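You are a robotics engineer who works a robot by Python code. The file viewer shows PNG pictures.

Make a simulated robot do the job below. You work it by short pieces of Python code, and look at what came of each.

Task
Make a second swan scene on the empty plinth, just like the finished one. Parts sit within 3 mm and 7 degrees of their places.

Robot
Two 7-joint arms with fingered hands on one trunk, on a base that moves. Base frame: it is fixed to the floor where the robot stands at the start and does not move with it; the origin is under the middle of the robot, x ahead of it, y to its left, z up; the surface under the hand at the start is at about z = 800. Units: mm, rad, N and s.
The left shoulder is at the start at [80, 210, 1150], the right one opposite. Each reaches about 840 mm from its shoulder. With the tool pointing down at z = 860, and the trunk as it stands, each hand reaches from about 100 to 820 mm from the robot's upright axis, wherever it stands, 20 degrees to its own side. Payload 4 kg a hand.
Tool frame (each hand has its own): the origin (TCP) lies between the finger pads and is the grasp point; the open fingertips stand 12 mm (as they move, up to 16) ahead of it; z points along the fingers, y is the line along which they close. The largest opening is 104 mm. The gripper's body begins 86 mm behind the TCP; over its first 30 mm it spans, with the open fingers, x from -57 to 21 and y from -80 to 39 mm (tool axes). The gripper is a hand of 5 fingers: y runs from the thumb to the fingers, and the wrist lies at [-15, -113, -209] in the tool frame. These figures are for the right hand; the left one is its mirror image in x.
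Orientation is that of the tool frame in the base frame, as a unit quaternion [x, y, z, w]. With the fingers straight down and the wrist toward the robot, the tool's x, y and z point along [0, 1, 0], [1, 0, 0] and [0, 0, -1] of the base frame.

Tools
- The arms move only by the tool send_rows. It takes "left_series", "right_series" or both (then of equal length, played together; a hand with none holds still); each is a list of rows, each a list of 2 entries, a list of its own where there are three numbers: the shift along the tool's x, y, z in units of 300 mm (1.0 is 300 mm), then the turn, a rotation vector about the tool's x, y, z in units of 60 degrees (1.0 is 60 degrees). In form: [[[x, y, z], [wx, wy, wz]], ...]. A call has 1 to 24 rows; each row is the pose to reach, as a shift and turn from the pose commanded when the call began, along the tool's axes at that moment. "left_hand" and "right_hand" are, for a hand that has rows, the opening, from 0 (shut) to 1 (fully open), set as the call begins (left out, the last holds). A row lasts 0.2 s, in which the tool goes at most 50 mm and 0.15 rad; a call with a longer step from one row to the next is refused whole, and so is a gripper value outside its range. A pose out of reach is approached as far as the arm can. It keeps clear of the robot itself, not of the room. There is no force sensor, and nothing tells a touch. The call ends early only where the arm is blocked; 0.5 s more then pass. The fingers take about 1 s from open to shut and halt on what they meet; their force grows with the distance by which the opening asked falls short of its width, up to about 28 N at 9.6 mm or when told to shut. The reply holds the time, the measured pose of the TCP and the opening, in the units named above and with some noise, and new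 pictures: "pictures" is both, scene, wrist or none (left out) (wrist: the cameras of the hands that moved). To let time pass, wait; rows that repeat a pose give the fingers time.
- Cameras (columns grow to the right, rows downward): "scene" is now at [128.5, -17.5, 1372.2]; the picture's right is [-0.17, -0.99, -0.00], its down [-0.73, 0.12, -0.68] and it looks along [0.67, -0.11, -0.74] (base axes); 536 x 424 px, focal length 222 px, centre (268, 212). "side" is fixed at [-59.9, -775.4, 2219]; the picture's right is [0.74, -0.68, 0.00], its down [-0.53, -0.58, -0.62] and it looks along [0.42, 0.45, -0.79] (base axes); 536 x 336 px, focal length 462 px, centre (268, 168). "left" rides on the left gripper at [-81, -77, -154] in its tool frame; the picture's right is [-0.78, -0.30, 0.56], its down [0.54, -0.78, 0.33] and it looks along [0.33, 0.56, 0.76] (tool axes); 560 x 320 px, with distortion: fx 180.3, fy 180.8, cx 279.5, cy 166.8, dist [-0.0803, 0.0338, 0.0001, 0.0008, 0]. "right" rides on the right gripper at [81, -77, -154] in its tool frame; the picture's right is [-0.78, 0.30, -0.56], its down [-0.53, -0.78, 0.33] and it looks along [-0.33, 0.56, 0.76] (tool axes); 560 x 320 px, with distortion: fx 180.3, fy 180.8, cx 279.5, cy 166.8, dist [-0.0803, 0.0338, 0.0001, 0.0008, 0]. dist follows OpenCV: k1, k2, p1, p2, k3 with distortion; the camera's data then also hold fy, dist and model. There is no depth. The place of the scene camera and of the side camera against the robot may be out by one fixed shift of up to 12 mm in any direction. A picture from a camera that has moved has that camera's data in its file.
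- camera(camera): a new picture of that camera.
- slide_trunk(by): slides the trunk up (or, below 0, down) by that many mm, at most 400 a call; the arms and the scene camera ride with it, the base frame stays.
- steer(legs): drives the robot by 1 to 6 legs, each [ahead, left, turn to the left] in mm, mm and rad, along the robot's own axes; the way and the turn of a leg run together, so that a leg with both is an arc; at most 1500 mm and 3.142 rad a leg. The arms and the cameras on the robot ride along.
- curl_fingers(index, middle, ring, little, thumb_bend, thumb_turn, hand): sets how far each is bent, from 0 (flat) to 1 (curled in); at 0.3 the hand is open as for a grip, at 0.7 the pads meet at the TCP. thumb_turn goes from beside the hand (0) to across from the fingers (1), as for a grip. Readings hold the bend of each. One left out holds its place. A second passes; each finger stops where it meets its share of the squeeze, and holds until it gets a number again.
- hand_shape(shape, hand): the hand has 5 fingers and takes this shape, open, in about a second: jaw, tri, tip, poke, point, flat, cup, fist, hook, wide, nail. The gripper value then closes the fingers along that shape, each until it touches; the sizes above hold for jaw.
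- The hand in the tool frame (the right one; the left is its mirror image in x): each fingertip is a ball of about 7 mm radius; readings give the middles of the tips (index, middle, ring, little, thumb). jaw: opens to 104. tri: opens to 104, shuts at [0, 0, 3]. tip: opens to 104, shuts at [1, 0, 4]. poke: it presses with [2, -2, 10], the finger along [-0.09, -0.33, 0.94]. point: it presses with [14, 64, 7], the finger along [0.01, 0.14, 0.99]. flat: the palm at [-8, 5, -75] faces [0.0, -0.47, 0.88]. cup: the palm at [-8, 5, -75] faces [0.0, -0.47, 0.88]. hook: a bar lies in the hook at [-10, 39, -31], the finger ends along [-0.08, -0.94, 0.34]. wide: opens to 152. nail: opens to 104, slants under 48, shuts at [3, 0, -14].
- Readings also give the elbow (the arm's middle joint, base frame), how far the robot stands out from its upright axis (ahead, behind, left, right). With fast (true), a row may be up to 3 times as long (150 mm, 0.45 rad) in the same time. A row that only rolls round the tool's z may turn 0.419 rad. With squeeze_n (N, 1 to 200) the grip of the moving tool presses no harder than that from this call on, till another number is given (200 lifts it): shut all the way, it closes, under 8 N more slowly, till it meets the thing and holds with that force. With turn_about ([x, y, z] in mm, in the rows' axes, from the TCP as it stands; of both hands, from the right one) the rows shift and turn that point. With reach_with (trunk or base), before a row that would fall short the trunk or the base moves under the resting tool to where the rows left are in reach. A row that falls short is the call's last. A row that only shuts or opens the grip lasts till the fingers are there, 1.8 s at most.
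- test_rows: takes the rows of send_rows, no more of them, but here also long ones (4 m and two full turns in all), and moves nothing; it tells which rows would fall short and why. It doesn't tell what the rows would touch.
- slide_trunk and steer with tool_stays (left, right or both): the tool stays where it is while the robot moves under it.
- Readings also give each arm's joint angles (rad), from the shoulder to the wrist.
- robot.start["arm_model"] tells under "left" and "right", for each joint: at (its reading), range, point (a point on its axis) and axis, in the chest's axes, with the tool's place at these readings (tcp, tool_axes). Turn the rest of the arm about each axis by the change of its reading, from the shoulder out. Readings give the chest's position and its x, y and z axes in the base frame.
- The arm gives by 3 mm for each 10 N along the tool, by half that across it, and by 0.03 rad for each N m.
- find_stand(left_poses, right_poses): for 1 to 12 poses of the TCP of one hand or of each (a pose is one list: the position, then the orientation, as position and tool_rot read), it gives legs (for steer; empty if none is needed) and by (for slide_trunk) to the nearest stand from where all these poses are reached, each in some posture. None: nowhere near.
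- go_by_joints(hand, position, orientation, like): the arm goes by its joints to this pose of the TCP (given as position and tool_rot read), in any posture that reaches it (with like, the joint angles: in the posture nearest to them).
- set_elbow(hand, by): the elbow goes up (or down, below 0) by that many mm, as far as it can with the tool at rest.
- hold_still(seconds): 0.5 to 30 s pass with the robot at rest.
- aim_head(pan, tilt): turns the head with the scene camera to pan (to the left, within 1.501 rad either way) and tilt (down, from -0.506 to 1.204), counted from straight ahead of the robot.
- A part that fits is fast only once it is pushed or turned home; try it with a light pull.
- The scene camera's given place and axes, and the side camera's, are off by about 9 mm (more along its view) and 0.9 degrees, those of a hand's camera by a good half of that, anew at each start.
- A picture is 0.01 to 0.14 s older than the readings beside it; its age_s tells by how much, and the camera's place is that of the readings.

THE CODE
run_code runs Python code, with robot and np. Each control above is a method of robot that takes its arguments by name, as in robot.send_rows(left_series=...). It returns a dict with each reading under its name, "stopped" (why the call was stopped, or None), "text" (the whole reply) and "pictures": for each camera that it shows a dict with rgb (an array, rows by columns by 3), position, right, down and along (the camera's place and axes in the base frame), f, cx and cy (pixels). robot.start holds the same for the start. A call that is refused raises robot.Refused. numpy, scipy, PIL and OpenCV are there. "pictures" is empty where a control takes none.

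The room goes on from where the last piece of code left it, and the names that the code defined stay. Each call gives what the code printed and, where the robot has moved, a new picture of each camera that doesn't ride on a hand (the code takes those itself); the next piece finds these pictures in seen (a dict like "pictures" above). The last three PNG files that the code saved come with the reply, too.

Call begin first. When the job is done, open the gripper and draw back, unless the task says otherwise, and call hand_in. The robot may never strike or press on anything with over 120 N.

Request:
begin()

```text
The code runs in /workdir/runs/start0.
t: 0.0
left_position: [525.9, 182.5, 1061.9]
left_tool_rot: [0.707, 0.707, -0.001, 0.0]
left_gripper_width: 103.7
left_shape: jaw
left_bend: [0.3, 0.3, 0.3, 0.3, 0.3, 0.97]
left_fingertips: [[-6.0, 58.2, 3.0], [11.2, 58.5, 3.6], [27.7, 60.3, 0.5], [42.7, 57.8, -19.1], [0.5, -59.3, 2.6]]
left_joint angles: [-0.506, 1.18, 0.585, 1.759, -0.641, -2.014, -0.468]
left_elbow: [311.1, 66.9, 1022.0]
right_position: [419.7, -238.3, 1041.3]
right_tool_rot: [0.707, 0.707, 0.0, -0.001]
right_gripper_width: 103.8
right_shape: jaw
right_bend: [0.3, 0.3, 0.3, 0.3, 0.3, 0.97]
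right_fingertips: [[5.7, 57.8, 3.6], [-10.7, 58.4, 4.1], [-28.2, 59.3, -0.1], [-43.5, 56.8, -18.3], [0.2, -59.1, 2.4]]
right_joint angles: [0.93, 1.192, -0.771, 2.154, 1.021, -2.014, 0.698]
right_elbow: [230.6, -437.1, 1026.8]
trunk travel left (down, up): [-525.0, 315.0]
robot x, y, heading: [-2.0, -1.0, 0.001]
stands out: [602.0, 270.0, 297.0, 515.0]
chest position: [3.1, -1.4, 1151.0]
chest axes: [[1.0, 0.0, -0.0026], [0.0, 1.0, 0.0009], [0.0026, -0.0009, 1.0]]
head pan, tilt: [-0.169, 0.826]
at 0 s; pictures: scene, side
```

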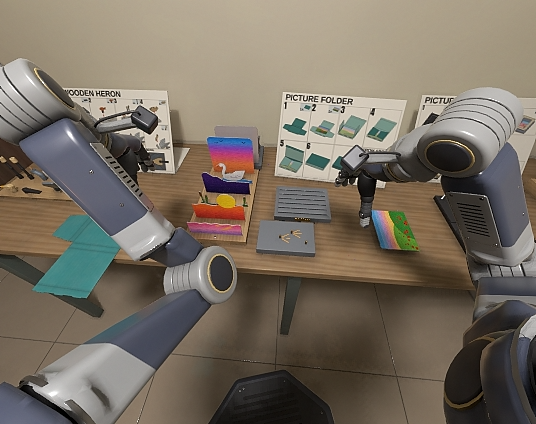

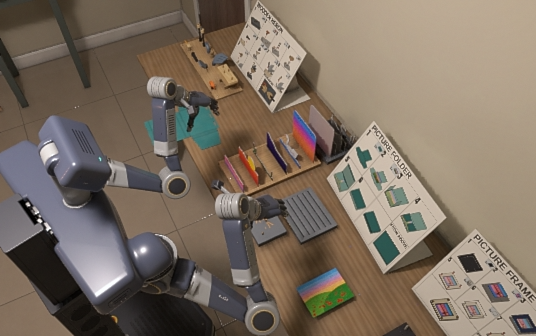

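```python
from PIL import Image
import cv2, os, json
def save(p, name, k=2, crop=None):
    a = p['rgb'] if isinstance(p, dict) else p
    im = Image.fromarray(np.asarray(a).astype(np.uint8))
    if crop: im = im.crop(crop)
    im = im.resize((int(im.width*k), int(im.height*k)), Image.LANCZOS)
    im.save(name)
print(robot.start.keys())
P = robot.start['pictures']
for k,v in P.items(): print(k, {a:b for a,b in v.items() if a!='rgb'})
save(P['scene'],'a.png',5,(160,100,400,280))
save(P['side'],'b.png',5,(190,80,400,260))
print(robot.start['arm_model'])
```

```text
dict_keys(['stopped', 'text', 't', 'left_position', 'left_tool_rot', 'left_gripper_width', 'left_shape', 'left_bend', 'left_fingertips', 'left_joint angles', 'left_elbow', 'right_position', 'right_tool_rot', 'right_gripper_width', 'right_shape', 'right_bend', 'right_fingertips', 'right_joint angles', 'right_elbow', 'trunk travel left (down, up)', 'robot x, y, heading', 'stands out', 'chest position', 'chest axes', 'head pan, tilt', 'pictures', 'arm_model'])
scene {'position': array([ 128.5,  -17.5, 1372.2]), 'right': array([-1.681e-01, -9.858e-01, -4.000e-04]), 'down': array([-0.7257,  0.1241, -0.6767]), 'along': array([ 0.6671, -0.1134, -0.7363]), 'f': 222.3, 'cx': 268.0, 'cy': 212.0, 'age_s': 0.091}
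right {'position': array([ 342. , -158.7, 1194.7]), 'right': array([ 0.2967, -0.7761,  0.5564]), 'down': array([-0.7772, -0.5348, -0.3315]), 'along': array([ 0.5549, -0.3341, -0.7619]), 'f': 180.3, 'cx': 279.5, 'cy': 166.8, 'fy': 180.8, 'dist': array([-0.0803,  0.0338,  0.0001,  0.0008,  0.    ]), 'model': 'radial', 'age_s': 0.087}
left {'position': array([ 449.5,  102.6, 1217.3]), 'right': array([-0.2963, -0.7765, -0.5562]), 'down': array([-0.7788,  0.5334, -0.3298]), 'along': array([ 0.5529,  0.3354, -0.7628]), 'f': 180.3, 'cx': 279.5, 'cy': 166.8, 'fy': 180.8, 'dist': array([-0.0803,  0.0338,  0.0001,  0.0008,  0.    ]), 'model': 'radial', 'age_s': 0.104}
side {'position': array([ -59.9, -775.4, 2219. ]), 'right': array([ 0.7352, -0.6779,  0.    ]), 'down': array([-0.534 , -0.5791, -0.616 ]), 'along': array([ 0.4176,  0.4529, -0.7877]), 'f': 461.6, 'cx': 268.0, 'cy': 168.0, 'age_s': 0.104}
{'left': {'at': [-0.50615, 1.17932, 0.58503, 1.75999, -0.64054, -2.01481, -0.46775], 'range': [[-1.8675, 1.8675], [-1.15192, 2.16421], [-2.56563, 2.56563], [0.03491, 2.56563], [-2.86234, 2.86234], [-2.00713, 2.00713], [-3.00197, 3.00197]], 'point': [[76.8, 211.1, 70.1], [77.0, 211.0, 0.1], [149.8, 170.7, -34.0], [309.0, 69.9, -129.0], [327.7, 116.7, -44.9], [405.6, 199.9, 124.3], [447.9, 199.8, 68.6]], 'axis': [[-0.0026, 0.0009, 1.0], [-0.4848, -0.8747, -0.0005], [-0.8095, 0.4484, 0.379], [-0.2212, -0.8309, 0.5107], [-0.382, -0.408, -0.8292], [0.359, -0.8923, 0.2737], [-0.605, 0.0008, 0.7962]], 'slides': [False, False, False, False, False, False, False], 'tcp': [519.9, 184.7, -84.5], 'tool_axes': [[0.0001, 1.0, -0.0009], [1.0, -0.0001, 0.004], [0.004, -0.0009, -1.0]]}, 'right': {'at': [0.93061, 1.19206, -0.77161, 2.15426, 1.02172, -2.01376, 0.69831], 'range': [[-1.8675, 1.8675], [-1.15192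, 2.16421], [-2.56563, 2.56563], [0.03491, 2.56563], [-2.86234, 2.86234], [-2.00713, 2.00713], [-3.00197, 3.00197]], 'point': [[76.8, -208.9, 70.5], [77.0, -209.0, 0.5], [127.0, -276.1, -32.6], [229.5, -436.7, -123.1], [240.2, -370.7, -51.4], [299.6, -252.1, 103.6], [342.0, -252.1, 47.9]], 'axis': [[0.0026, -0.0009, -1.0], [-0.802, -0.5974, -0.0016], [0.556, -0.7455, -0.3676], [-0.4226, -0.6343, 0.6474], [0.2911, 0.5814, 0.7597], [0.5116, -0.7656, 0.3899], [0.6056, -0.0006, -0.7958]], 'slides': [False, False, False, False, False, False, False], 'tcp': [414.1, -237.2, -105.1], 'tool_axes': [[0.0, 1.0, -0.0007], [1.0, 0.0, 0.0048], [0.0048, -0.0007, -1.0]]}}
at 0 s; pictures: a.png, b.png
```

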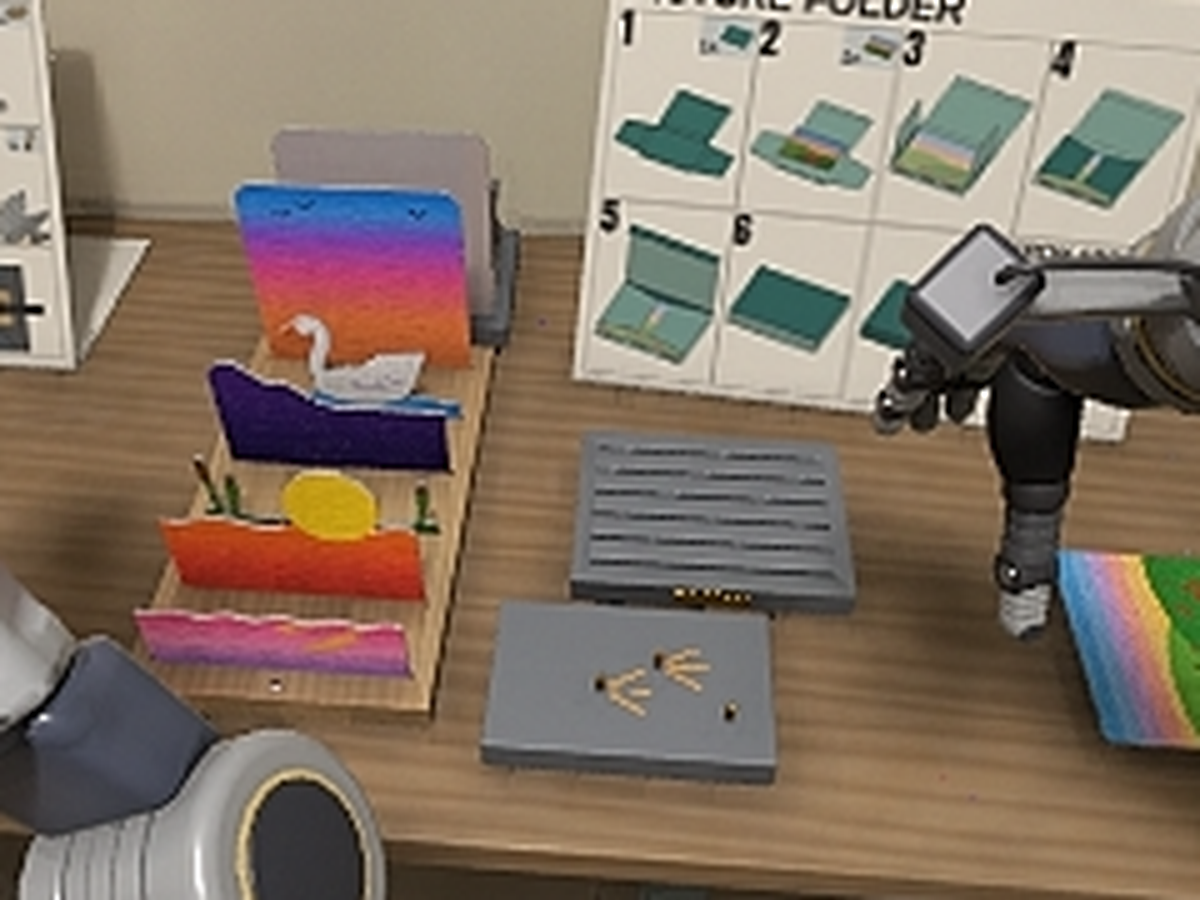

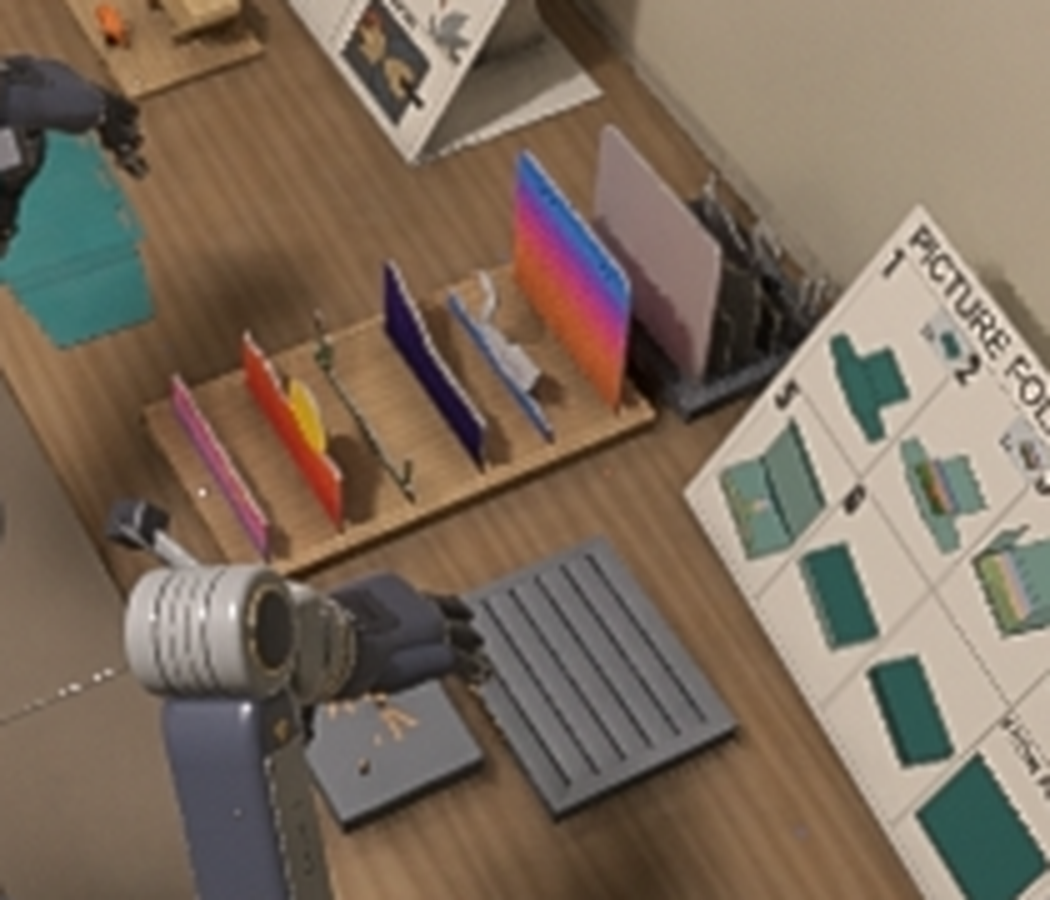

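```python
save(P['left'],'a.png',2.5)
save(P['right'],'b.png',2.5)
save(P['side'],'c.png',12,(290,90,370,180))
```

```text
at 0 s; pictures: a.png, b.png, c.png
```

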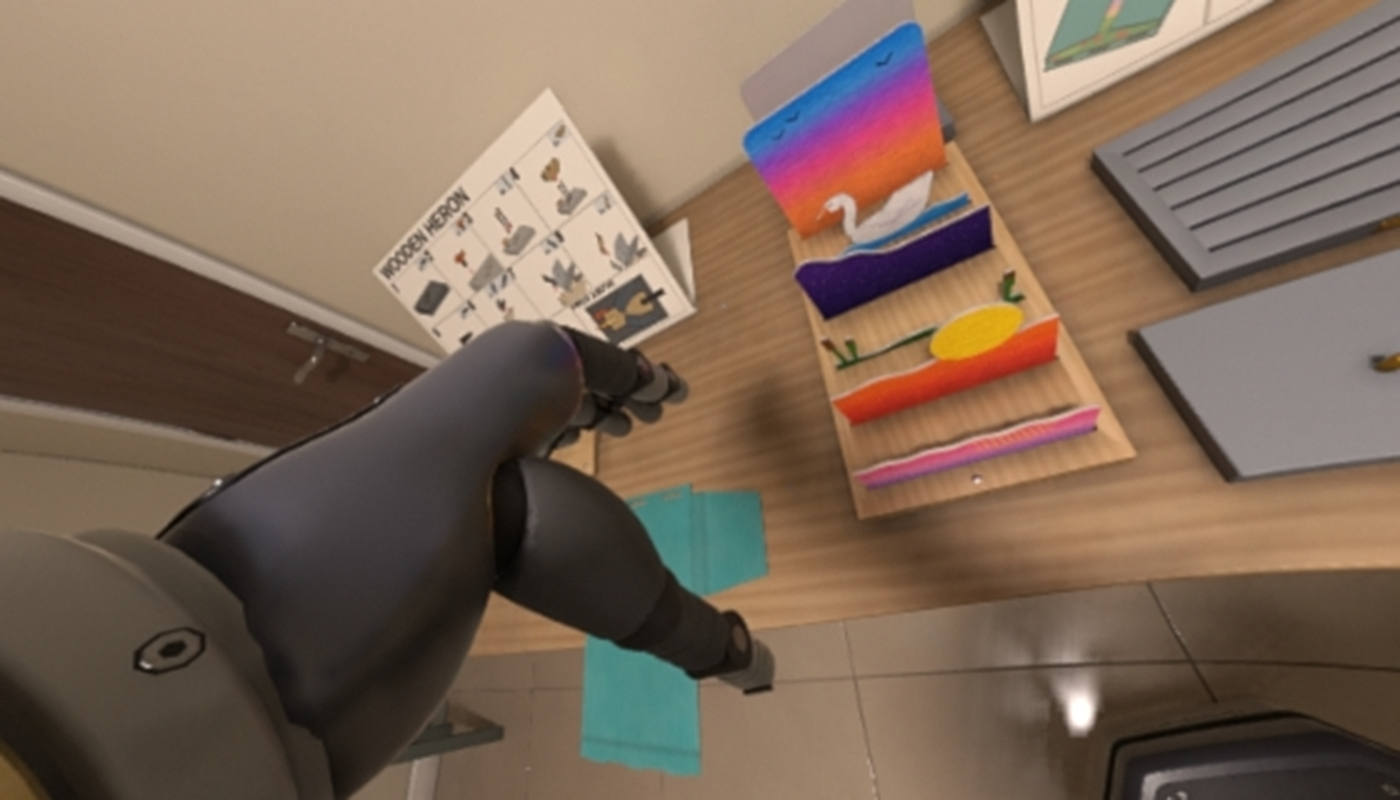

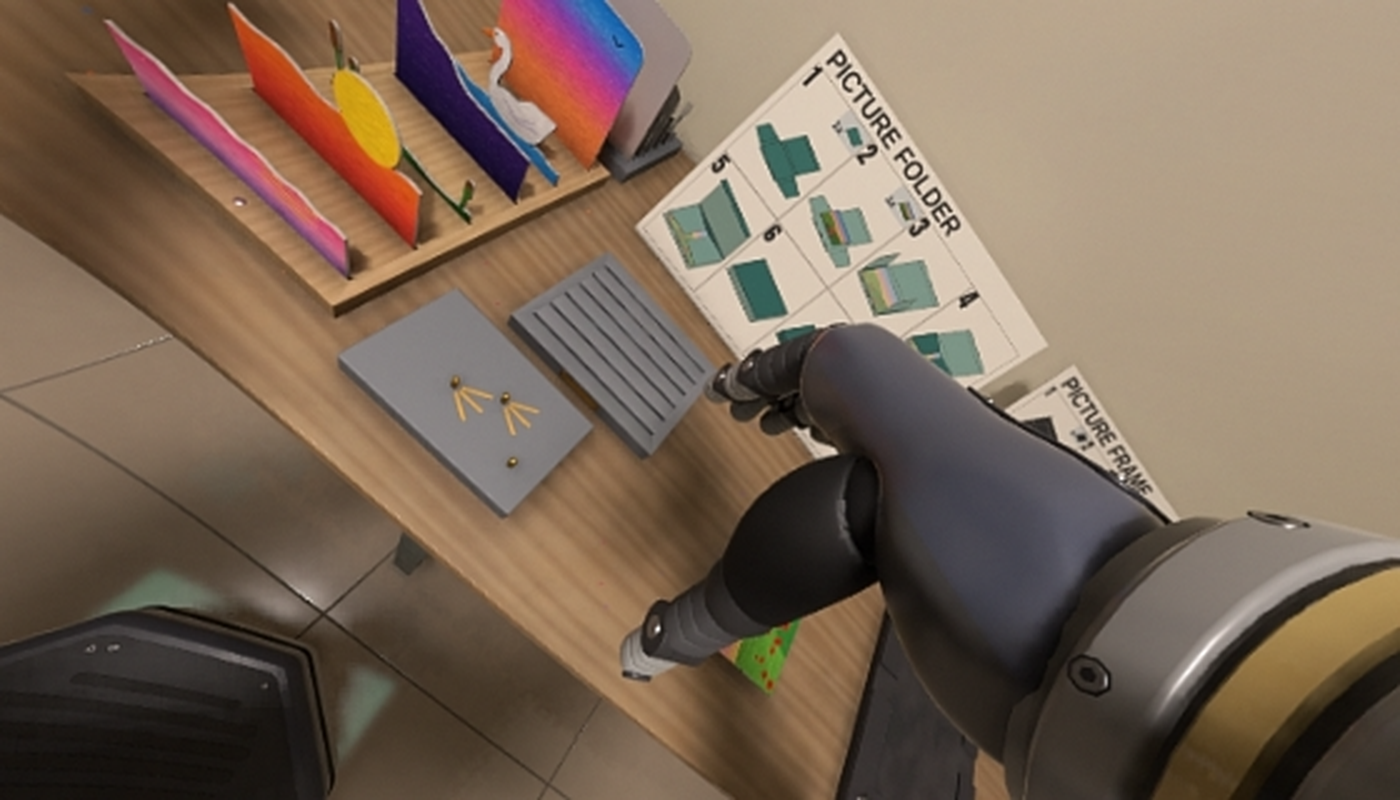

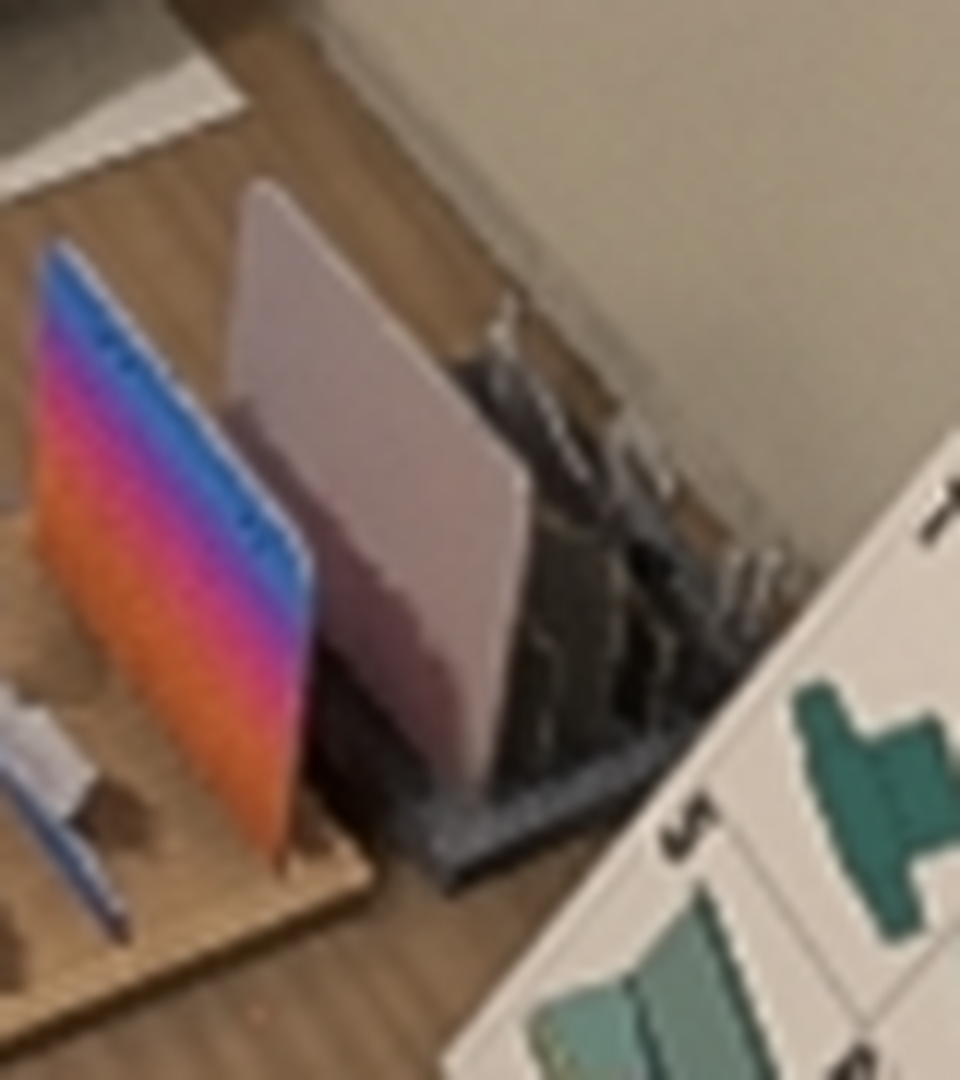

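```python
from scipy.spatial.transform import Rotation as Rot
np.set_printoptions(precision=1, suppress=True, linewidth=160)
def ray(p,u,v):
    if 'dist' in p:
        K=np.array([[p['f'],0,p['cx']],[0,p['fy'],p['cy']],[0,0,1]])
        xy=cv2.undistortPointsIter(np.array([[[u,v]]],float),K,np.array(p['dist']),None,None,(3,100,1e-9))[0,0]
    else:
        xy=np.array([(u-p['cx'])/p['f'],(v-p['cy'])/p['f']])
    d=xy[0]*np.array(p['right'])+xy[1]*np.array(p['down'])+np.array(p['along'])
    return np.array(p['position'],float), d/np.linalg.norm(d)
def onz(p,u,v,z):
    o,d=ray(p,u,v); return o+d*(z-o[2])/d[2]
def proj(p,X):
    X=np.atleast_2d(np.array(X,float))-p['position']
    c=np.stack([X@p['right'],X@p['down'],X@p['along']],1)
    x=c[:,0]/c[:,2]; y=c[:,1]/c[:,2]
    if 'dist' in p:
        k1,k2,p1,p2,k3=p['dist']; r2=x*x+y*y
        s=1+k1*r2+k2*r2*r2+k3*r2**3
        x,y=x*s+2*p1*x*y+p2*(r2+2*x*x), y*s+p1*(r2+2*y*y)+2*p2*x*y
        return np.stack([x*p['f']+p['cx'],y*p['fy']+p['cy']],1)
    return np.stack([x*p['f']+p['cx'],y*p['f']+p['cy']],1)
def tri(obs):
    A=np.zeros((3,3));b=np.zeros(3)
    for p,u,v in obs:
        o,d=ray(p,u,v);M=np.eye(3)-np.outer(d,d);A+=M;b+=M@o
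    X=np.linalg.solve(A,b)
    return X,[np.round(proj(p,X)[0]-[u,v],1).tolist() for p,u,v in obs]
S=P['scene'];L=P['left'];Rr=P['right'];SD=P['side']
sc=lambda x,y:(S,160+x/5-.5,100+y/5-.5)
sd=lambda x,y:(SD,190+x/5-.5,80+y/5-.5)
l=lambda x,y:(L,x/2.5-.5,y/2.5-.5)
r=lambda x,y:(Rr,x/2.5-.5,y/2.5-.5)
print('plinth FL',tri([sc(572,580),l(1198,278),r(510,318)]))
print('plinth BL',tri([sc(585,432),l(1092,152),r(610,254),sd(600,538)]))
print('plinth FR',tri([sc(856,595),r(645,452),sd(556,808)]))
print('plinth BR',tri([sc(835,443),sd(738,725)]))
print('rack FR',tri([sc(432,705),l(1135,455),r(335,305)]))
print('rack FL',tri([l(860,517),r(68,72),sd(143,410)]))
print('rack BR',tri([sc(495,348),l(955,143),r(610,175),sd(655,410)]))
print('sky TL',tri([sc(237,187),l(742,135),sd(522,150)]))
print('sky TR',tri([sc(462,197),l(920,18),sd(632,285),r(648,55)]))
print('fin TL',tri([sc(273,130),l(740,85),sd(607,122)]))
print('fin TR',tri([sc(488,135),sd(722,255),r(697,52)]))
print('pink TL',tri([sc(136,612),l(856,475),r(107,20),sd(175,377)]))
print('pink TR',tri([sc(404,627),l(1099,406),r(346,238),sd(268,525)]))
print('board TL',tri([sc(576,380),l(1032,120),r(636,228),sd(685,492)]))
```

```text
plinth FL (array([ 582.5, -112.5,  840.6]), [[-0.4, 2.3], [2.5, -0.2], [2.3, -3.1]])
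plinth BL (array([ 724. , -149.6,  836.8]), [[-0.1, 2.3], [0.3, -1.0], [1.8, -2.1], [-0.2, 0.0]])
plinth FR (array([ 541.1, -283.8,  838.8]), [[-1.1, 2.6], [4.2, -0.7], [-0.6, -0.8]])
plinth BR (array([ 681.3, -325.7,  843.4]), [[0.7, 1.0], [0.3, -1.2]])
rack FR (array([502.8, -14. , 841.1]), [[-0.9, 2.1], [2.4, -2.0], [0.9, -2.1]])
rack FL (array([550.7, 168.3, 835.2]), [[-0.6, 0.3], [-2.1, -3.8], [0.2, 1.3]])
rack BR (array([834.9, -97.7, 836.3]), [[-0.5, 2.3], [-1.6, -1.7], [2.4, -2.2], [-0.7, 1.7]])
sky TL (array([853. ,  70.8, 985.6]), [[-0.1, 0.9], [-1.4, -1.7], [0.0, 0.6]])
sky TR (array([817.3, -77.1, 978.9]), [[-0.6, 2.2], [-1.6, -1.0], [-0.2, 1.2], [2.7, -2.4]])
fin TL (array([917. ,  44.4, 990.8]), [[0.1, 1.3], [-2.1, -2.2], [0.0, 0.7]])
fin TR (array([ 884.6, -104.5,  986.3]), [[-0.6, 2.4], [0.3, 0.6], [2.5, -3.3]])
pink TL (array([567.6, 145. , 883.8]), [[-0.7, 1.3], [0.5, -0.9], [-1.5, -5.3], [0.1, 0.9]])
pink TR (array([529.6,  -4.6, 884.4]), [[-0.7, 1.5], [1.5, -1.5], [0.8, -2.8], [-0.1, 0.6]])
board TL (array([ 807.2, -157.8,  820.5]), [[-0.5, 1.8], [-0.7, -0.3], [2.5, -1.9], [-0.6, 0.9]])
at 0 s; pictures: none, as the robot has not moved
```

```python
rs=[robot.hold_still(seconds=0.5) for i in range(6)]
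for r_ in rs: print(r_['left_position'],r_['left_tool_rot'],r_['right_position'],r_['right_tool_rot'],r_['robot x, y, heading'],r_['chest position'],r_['right_gripper_width'])
print(rs[-1]['text'])
c=robot.camera(camera='right')
print(c.keys()); print(c['text'])
print([m for m in dir(robot) if not m.startswith('_')])
```

```text
[526.2, 182.6, 1061.4] [0.707, 0.707, -0.001, -0.001] [420.0, -238.0, 1041.5] [0.707, 0.707, 0.0, -0.002] [-2.0, -1.0, 0.001] [3.1, -1.4, 1151.0] 103.8
[526.2, 182.6, 1061.4] [0.707, 0.707, -0.001, -0.001] [420.0, -238.1, 1041.5] [0.707, 0.707, 0.0, -0.002] [-2.0, -1.0, 0.001] [3.1, -1.4, 1151.0] 103.8
[526.2, 182.6, 1061.5] [0.707, 0.707, -0.001, -0.001] [420.0, -238.1, 1041.5] [0.707, 0.707, 0.0, -0.002] [-2.0, -1.0, 0.001] [3.1, -1.4, 1151.0] 103.8
[526.2, 182.6, 1061.5] [0.707, 0.707, -0.001, -0.001] [420.0, -238.1, 1041.5] [0.707, 0.707, 0.0, -0.002] [-2.0, -1.0, 0.001] [3.1, -1.4, 1151.0] 103.8
[526.2, 182.6, 1061.5] [0.707, 0.707, -0.001, -0.001] [420.0, -238.1, 1041.5] [0.707, 0.707, 0.0, -0.002] [-2.0, -1.0, 0.001] [3.1, -1.4, 1151.0] 103.8
[526.2, 182.6, 1061.5] [0.707, 0.707, -0.001, -0.001] [420.0, -238.1, 1041.5] [0.707, 0.707, 0.0, -0.002] [-2.0, -1.0, 0.001] [3.1, -1.4, 1151.0] 103.8
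t: 3.1
left_position: [526.2, 182.6, 1061.5]
left_tool_rot: [0.707, 0.707, -0.001, -0.001]
left_gripper_width: 103.7
left_shape: jaw
left_bend: [0.3, 0.3, 0.3, 0.3, 0.3, 0.97]
left_fingertips: [[-6.0, 58.2, 3.0], [11.2, 58.5, 3.6], [27.7, 60.3, 0.5], [42.7, 57.8, -19.1], [0.5, -59.3, 2.6]]
left_joint angles: [-0.506, 1.178, 0.585, 1.758, -0.641, -2.014, -0.468]
left_elbow: [311.1, 66.9, 1022.0]
right_position: [420.0, -238.1, 1041.5]
right_tool_rot: [0.707, 0.707, 0.0, -0.002]
right_gripper_width: 103.8
right_shape: jaw
right_bend: [0.3, 0.3, 0.3, 0.3, 0.3, 0.97]
right_fingertips: [[5.7, 57.8, 3.6], [-10.7, 58.4, 4.1], [-28.2, 59.3, -0.1], [-43.5, 56.8, -18.3], [0.2, -59.1, 2.4]]
right_joint angles: [0.929, 1.194, -0.771, 2.152, 1.023, -2.014, 0.698]
right_elbow: [233.6, -438.6, 1024.9]
trunk travel left (down, up): [-525.0, 315.0]
robot x, y, heading: [-2.0, -1.0, 0.001]
stands out: [602.0, 270.0, 297.0, 515.0]
chest position: [3.1, -1.4, 1151.0]
chest axes: [[1.0, 0.0, -0.0026], [0.0, 1.0, 0.0009], [0.0026, -0.0009, 1.0]]
head pan, tilt: [-0.169, 0.826]
dict_keys(['stopped', 'text', 'taken', 'pictures'])
taken
['Refused', 'start']
at 3 s; pictures: scene, side
```

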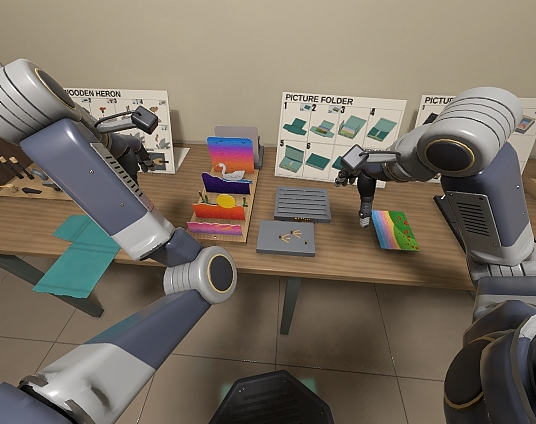

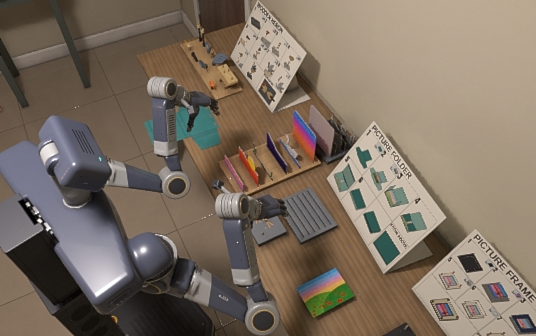

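```python
s1=lambda x,y:(S,x,y); d1=lambda x,y:(SD,x,y)
print('folder poster TL',tri([s1(283,92),r(838,33),d1(373.5,121)]))
print('folder poster TR',tri([s1(406,100),r(1046,346),d1(446,219)]))
print('heron poster TR',tri([s1(167,90),l(548,88),d1(308,32)]))
print('heron poster BR',tri([s1(175,173),l(695,311),d1(272,112)]))
for u,v in [(250,273),(300,277),(400,285),(470,290),(130,262)]: print('edge',onz(S,u,v+0,820))
for u,v in [(190,143),(270,147)]: print('back edge',onz(S,u,v,820))
print('base front',onz(S,280,371,250),onz(S,280,371,150))
AM=robot.start['arm_model']
def fk(hand,q,chest=None):
    m=AM[hand]; T=np.eye(4); pts=[]
    for i in range(7):
        a=np.array(m['axis'][i]);a=a/np.linalg.norm(a);p=np.array(m['point'][i])
        pts.append(T[:3,:3]@p+T[:3,3])
        Ri=Rot.from_rotvec(a*(q[i]-m['at'][i])).as_matrix()
        Ti=np.eye(4);Ti[:3,:3]=Ri;Ti[:3,3]=p-Ri@p
        T=T@Ti
    pos=T[:3,:3]@np.array(m['tcp'])+T[:3,3]; R=T[:3,:3]@np.array(m['tool_axes']).T
    pts=np.array(pts)
    if chest is not None:
        c,A=chest; pos=c+A@pos; R=A@R; pts=pts@A.T+c
    return pos,R,pts
def chest_of(r): return np.array(r['chest position']),np.array(r['chest axes']).T
last=rs[-1]
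for h in ['left','right']:
    print(fk(h,last[h+'_joint angles'],chest_of(last)))
```

```text
folder poster TL (array([ 955.2, -209.7, 1070.7]), [[-0.8, 2.7], [3.1, -1.9], [0.2, -0.3]])
folder poster TR (array([ 811.4, -601.2, 1067.8]), [[-0.7, 4.1], [3.2, -0.7], [0.7, -2.1]])
heron poster TR (array([1108.3,  226.8, 1072.7]), [[-5.5, -3.6], [-9.7, -1.8], [4.9, 11.4]])
heron poster BR (array([888.8, 229.5, 826.3]), [[-0.6, 0.7], [-1.4, -1.9], [-0.1, 1.4]])
edge [416.9 -17.2 820. ]
edge [ 383.1 -147.   820. ]
edge [ 318.  -396.5  820. ]
edge [ 275.7 -564.9  820. ]
edge [506.6 309.8 820. ]
back edge [1127.   186.1  820. ]
back edge [1028.7 -180.1  820. ]
base front [256.3 -89.1 250. ] [267.7 -95.5 150. ]
(array([ 523. ,  183.4, 1064.5]), array([[ 0.,  1., -0.],
       [ 1., -0.,  0.],
       [ 0., -0., -1.]]), array([[  80.1,  209.6, 1221.1],
       [  80.1,  209.6, 1151.1],
       [ 152.8,  169.4, 1116.7],
       [ 311.6,   68.7, 1020.9],
       [ 330.8,  115.3, 1105. ],
       [ 409.7,  198.1, 1273.9],
       [ 451.7,  198.2, 1218. ]]))
(array([ 417.2, -238.3, 1045. ]), array([[-0.,  1.,  0.],
       [ 1.,  0.,  0.],
       [ 0.,  0., -1.]]), array([[  80.1, -210.4, 1221.1],
       [  80.1, -210.4, 1151.1],
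       [ 130.2, -277.4, 1118. ],
       [ 232.8, -437.9, 1027.4],
       [ 243.7, -372. , 1099.1],
       [ 303.5, -253.5, 1254.1],
       [ 345.7, -253.4, 1198.2]]))
at 3 s; pictures: none, as the robot has not moved
```

```python
TH=np.radians(-14.7)
RT=Rot.from_euler('z',TH).as_matrix()   # table->base
toT=lambda X:np.asarray(X,float)@RT
toB=lambda X:np.asarray(X,float)@RT.T
print('leg foot',toT(onz(S,286,335,0)), toT(tri([s1(286,335),r(405,573)])[0]))
print('base front', toT(tri([s1(285,370),r(160,606)])[0]))
sc_=robot.camera(camera='scene')['pictures']['scene']
save(sc_,'a.png',2.5)
save(SD,'b.png',2.5)
```

```text
leg foot [468.9 -54.2   0. ] [432.7 -47.2 145.3]
base front [255.4  14.6 662.5]
at 3 s; pictures: a.png, b.png
```

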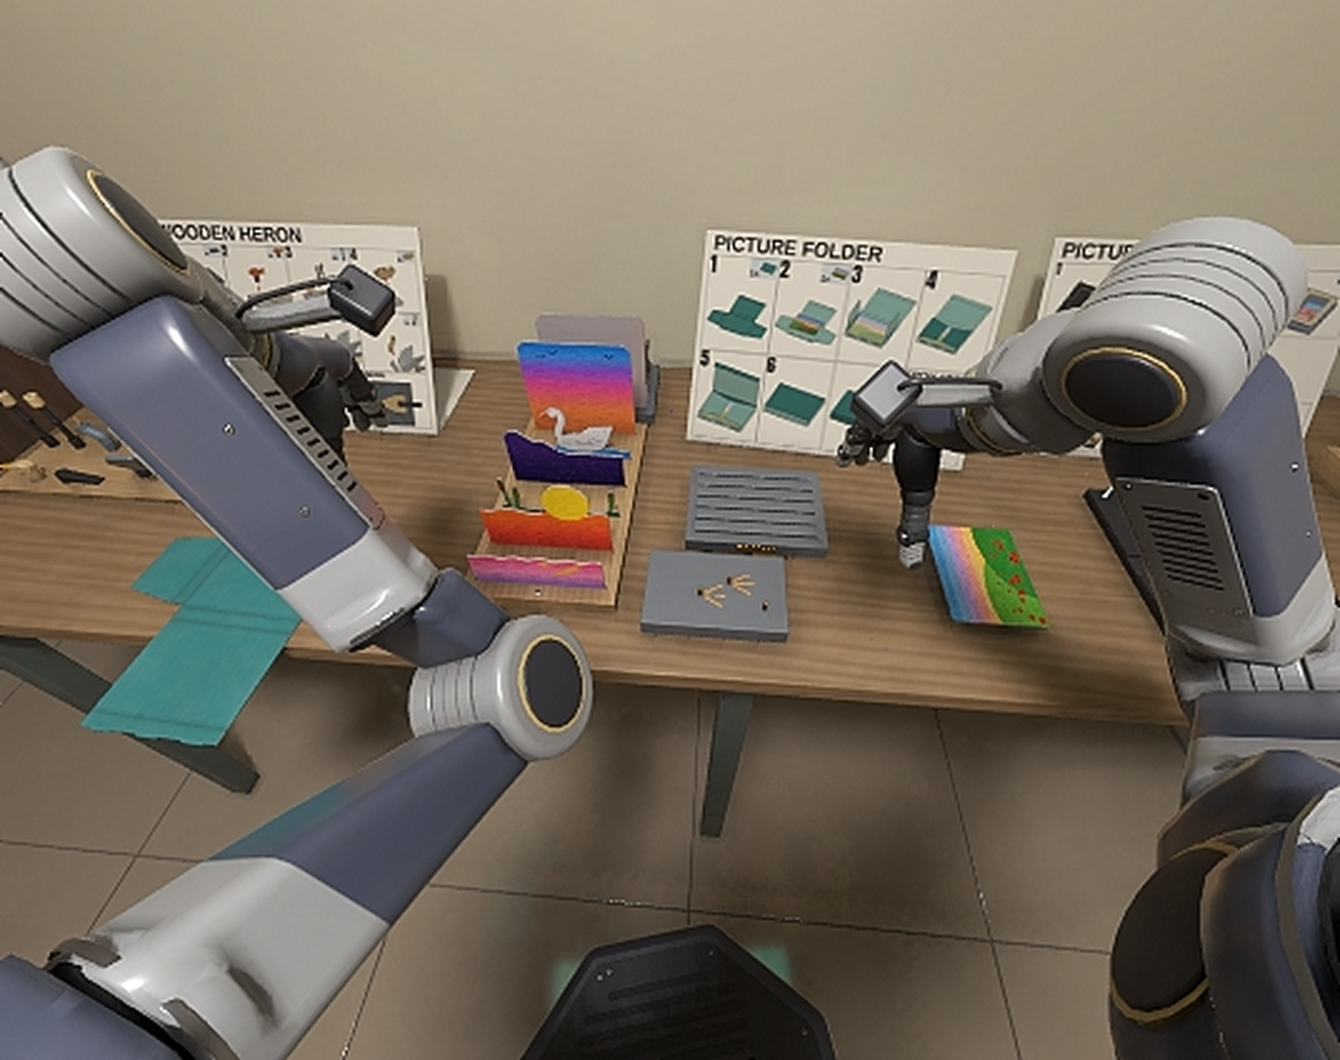

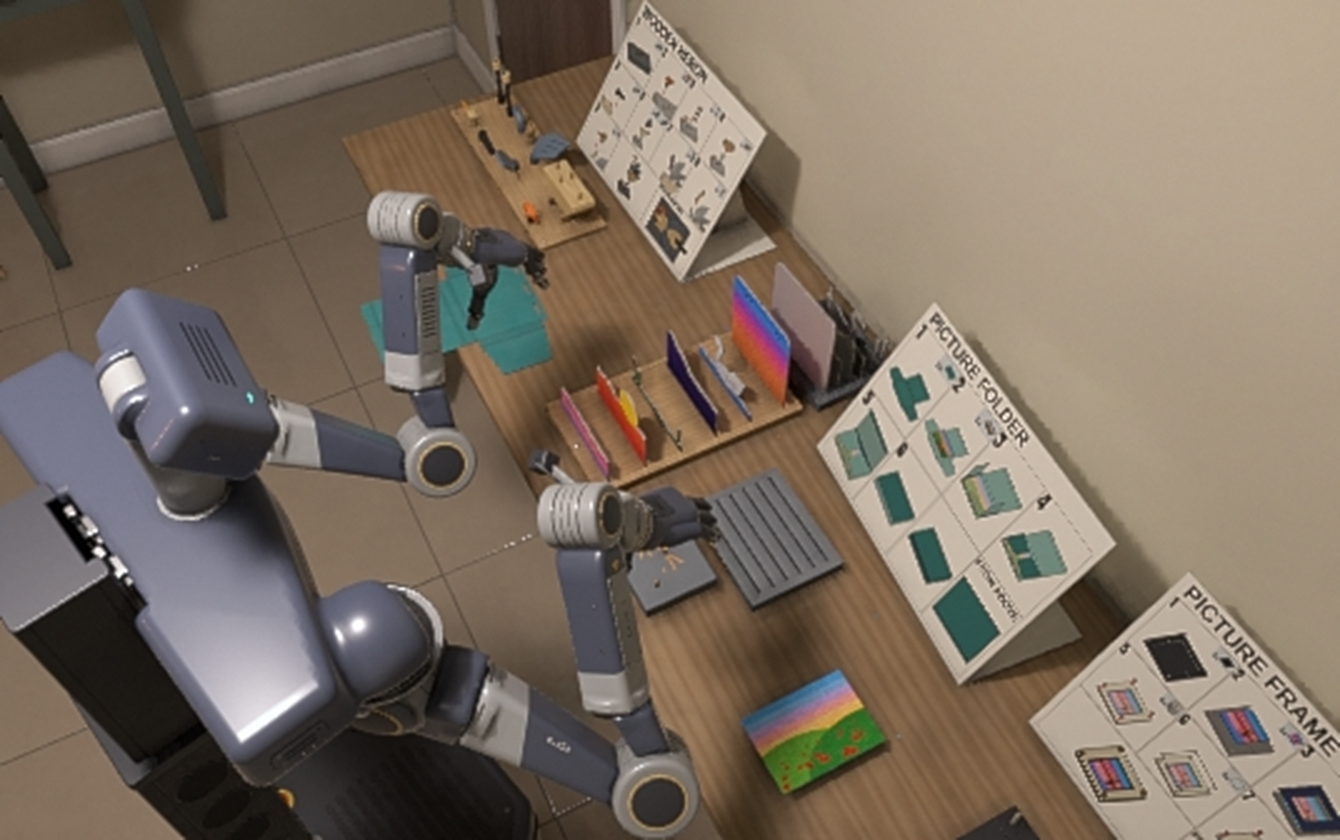

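```python
def show(r):
    print('stopped',r['stopped'],'t',r['t'],'base',r['robot x, y, heading'],'chest z',r['chest position'][2])
    for h in ['left','right']:
        print(h,'T',toT(r[h+'_position']),r[h+'_tool_rot'],'w',r[h+'_gripper_width'],'elbowT',toT(r[h+'_elbow']),r[h+'_joint angles'])
r_=robot.slide_trunk(by=120); show(r_)
r_=robot.steer(legs=[[0,0,-0.257],[90,0,0]]); show(r_)
last=r_
```

```text
stopped None t 5.1 base [-2.0, -1.0, 0.001] chest z 1269.0
left T [ 462.1  310.3 1182.6] [0.707, 0.707, -0.001, -0.001] w 103.7 elbowT [ 284.3  145.  1139.6] [-0.504, 1.18, 0.585, 1.759, -0.641, -2.016, -0.468]
right T [ 465.4 -124.7 1161.5] [0.707, 0.707, 0.0, -0.002] w 103.8 elbowT [ 335.6 -363.5 1142.9] [0.93, 1.192, -0.77, 2.154, 1.025, -2.016, 0.698]
stopped None t 7.8 base [86.5, -22.1, -0.259] chest z 1270.3
left T [ 615.7  183.4 1182.9] [0.792, 0.611, -0.001, -0.002] w 103.7 elbowT [ 397.5   66.7 1140.7] [-0.504, 1.182, 0.583, 1.761, -0.642, -2.019, -0.469]
right T [ 509.  -239.8 1162. ] [0.793, 0.61, 0.0, -0.001] w 103.5 elbowT [ 321.3 -436.9 1145.6] [0.93, 1.194, -0.768, 2.155, 1.026, -2.018, 0.7]
at 8 s; pictures: scene, side
```

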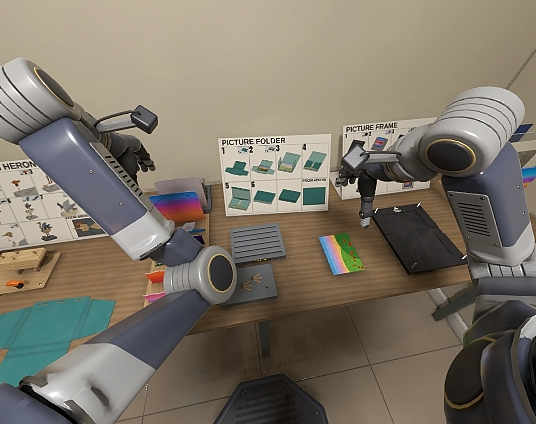

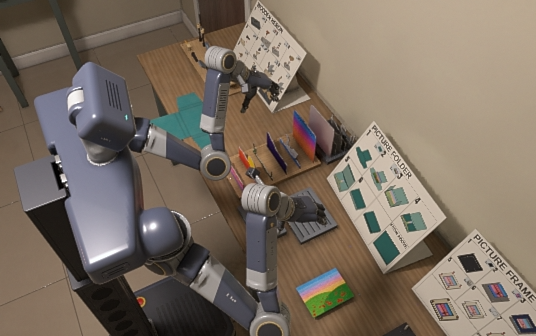

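```python
import pickle
R0=np.array([[0,1,0],[1,0,0],[0,0,-1.]]).T
def RR(yaw=0,pitch=0,roll=0):
    # pitch>0: fingers lean toward the wall; roll>0: fingers lean to the left; yaw>0 ccw from above
    return Rot.from_euler('z',yaw,degrees=True).as_matrix()@Rot.from_euler('x',roll,degrees=True).as_matrix()@Rot.from_euler('y',-pitch,degrees=True).as_matrix()@R0
def pose(h,r=None):
    r=r or last
    return toT(r[h+'_position']), RT.T@Rot.from_quat(r[h+'_tool_rot']).as_matrix()
def ypr(R):
    e=Rot.from_matrix(R@R0.T).as_euler('ZXY',degrees=True); return np.array([e[0],-e[2],e[1]])
def mkrows(h,p,R,step=30,astep=0.1,n=None):
    p0,Rc=pose(h)
    d=Rc.T@(np.array(p,float)-p0); w=Rot.from_matrix(Rc.T@R).as_rotvec()
    if n is None: n=int(max(1,np.ceil(np.linalg.norm(d)/step),np.ceil(np.linalg.norm(w)/astep)))
    return [[(d*(i+1)/n/300).tolist(),(w*(i+1)/n/(np.pi/3)).tolist()] for i in range(n)]
def brief(h):
    p,R=pose(h); print(' ',h,'p',p,'ypr',ypr(R),'w',last[h+'_gripper_width'],'elb',toT(last[h+'_elbow']),'stop',last['stopped'],'chestz',last['chest position'][2])
def move(h,p,R,step=30,astep=0.1,quiet=False,**kw):
    global last
    rows=mkrows(h,p,R,step,astep)
    if len(rows)>24: rows=mkrows(h,p,R,n=24)
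    last=robot.send_rows(**{h+'_series':rows},**kw)
    if not quiet or last['stopped']: brief(h)
    return last
def test(h,p,R):
    t=robot.test_rows(**{h+'_series':mkrows(h,p,R,40,0.14)[-24:]}); print(t['text']); return t
def picT(p):
    q=dict(p)
    for k in ['position','right','down','along']: q[k]=toT(p[k])
    return q
PIC=[]
def snap(cam,tag=''):
    p=picT(robot.camera(camera=cam)['pictures'][cam]); p['cam']=cam;p['tag']=tag;p['id']=len(PIC)
    p['read']={k:v for k,v in last.items() if k not in('pictures','text')}
    PIC.append(p); return p
for p,R in [([800,300,1120],RR()),([850,300,1120],RR()),([900,300,1150],RR(0,20)),([760,300,1120],RR(60))]:
    test('left',p,R)
```

```text
every row is in reach
left fingertips at the last pose, as now bent (base frame): [[903.0, 67.0, 1118.0], [908.0, 83.0, 1117.0], [914.0, 99.0, 1121.0], [915.0, 114.0, 1140.0], [791.0, 102.0, 1119.0]]
every row is in reach
left fingertips at the last pose, as now bent (base frame): [[951.0, 54.0, 1118.0], [957.0, 70.0, 1117.0], [962.0, 86.0, 1121.0], [963.0, 101.0, 1140.0], [840.0, 89.0, 1119.0]]
every row is in reach
left fingertips at the last pose, as now bent (base frame): [[997.0, 42.0, 1168.0], [1003.0, 58.0, 1168.0], [1007.0, 74.0, 1172.0], [1001.0, 91.0, 1189.0], [892.0, 76.0, 1129.0]]
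every row is in reach
left fingertips at the last pose, as now bent (base frame): [[855.0, 134.0, 1118.0], [844.0, 147.0, 1117.0], [832.0, 160.0, 1121.0], [819.0, 168.0, 1140.0], [768.0, 55.0, 1119.0]]
at 8 s; pictures: scene, side
```

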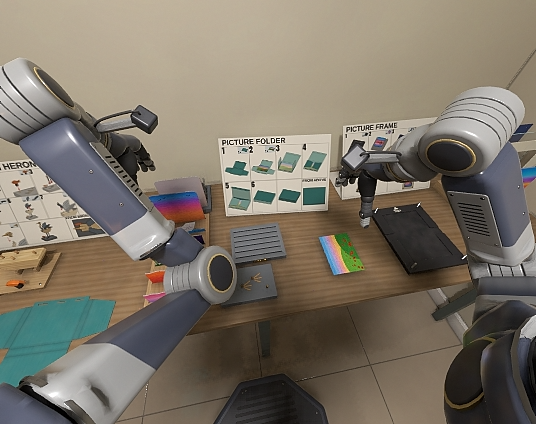

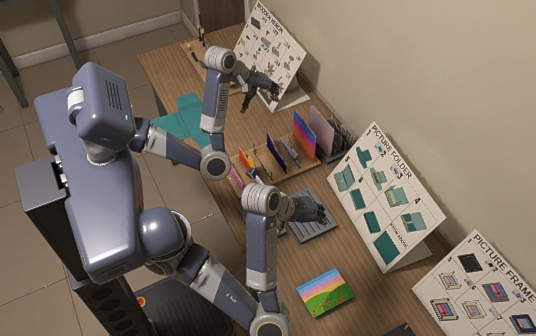

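```python
p=snap('left'); save(p,'a.png',2.5)
move('left',[750,300,1150],RR()); p=snap('left'); save(p,'b.png',2.5)
move('left',[850,300,1100],RR()); p=snap('left'); save(p,'c.png',2.5)
```

```text
left p [ 748.7  299.7 1150.5] ypr [-0.  -0.2 -0.1] w 103.7 elb [ 453.5  143.2 1192.5] stop None chestz 1268.8
  left p [ 851.6  300.3 1099.7] ypr [-0.2  0.  -0.2] w 103.7 elb [ 467.   201.8 1227.5] stop None chestz 1268.8
at 11 s; pictures: scene, side, a.png, b.png, c.png
```

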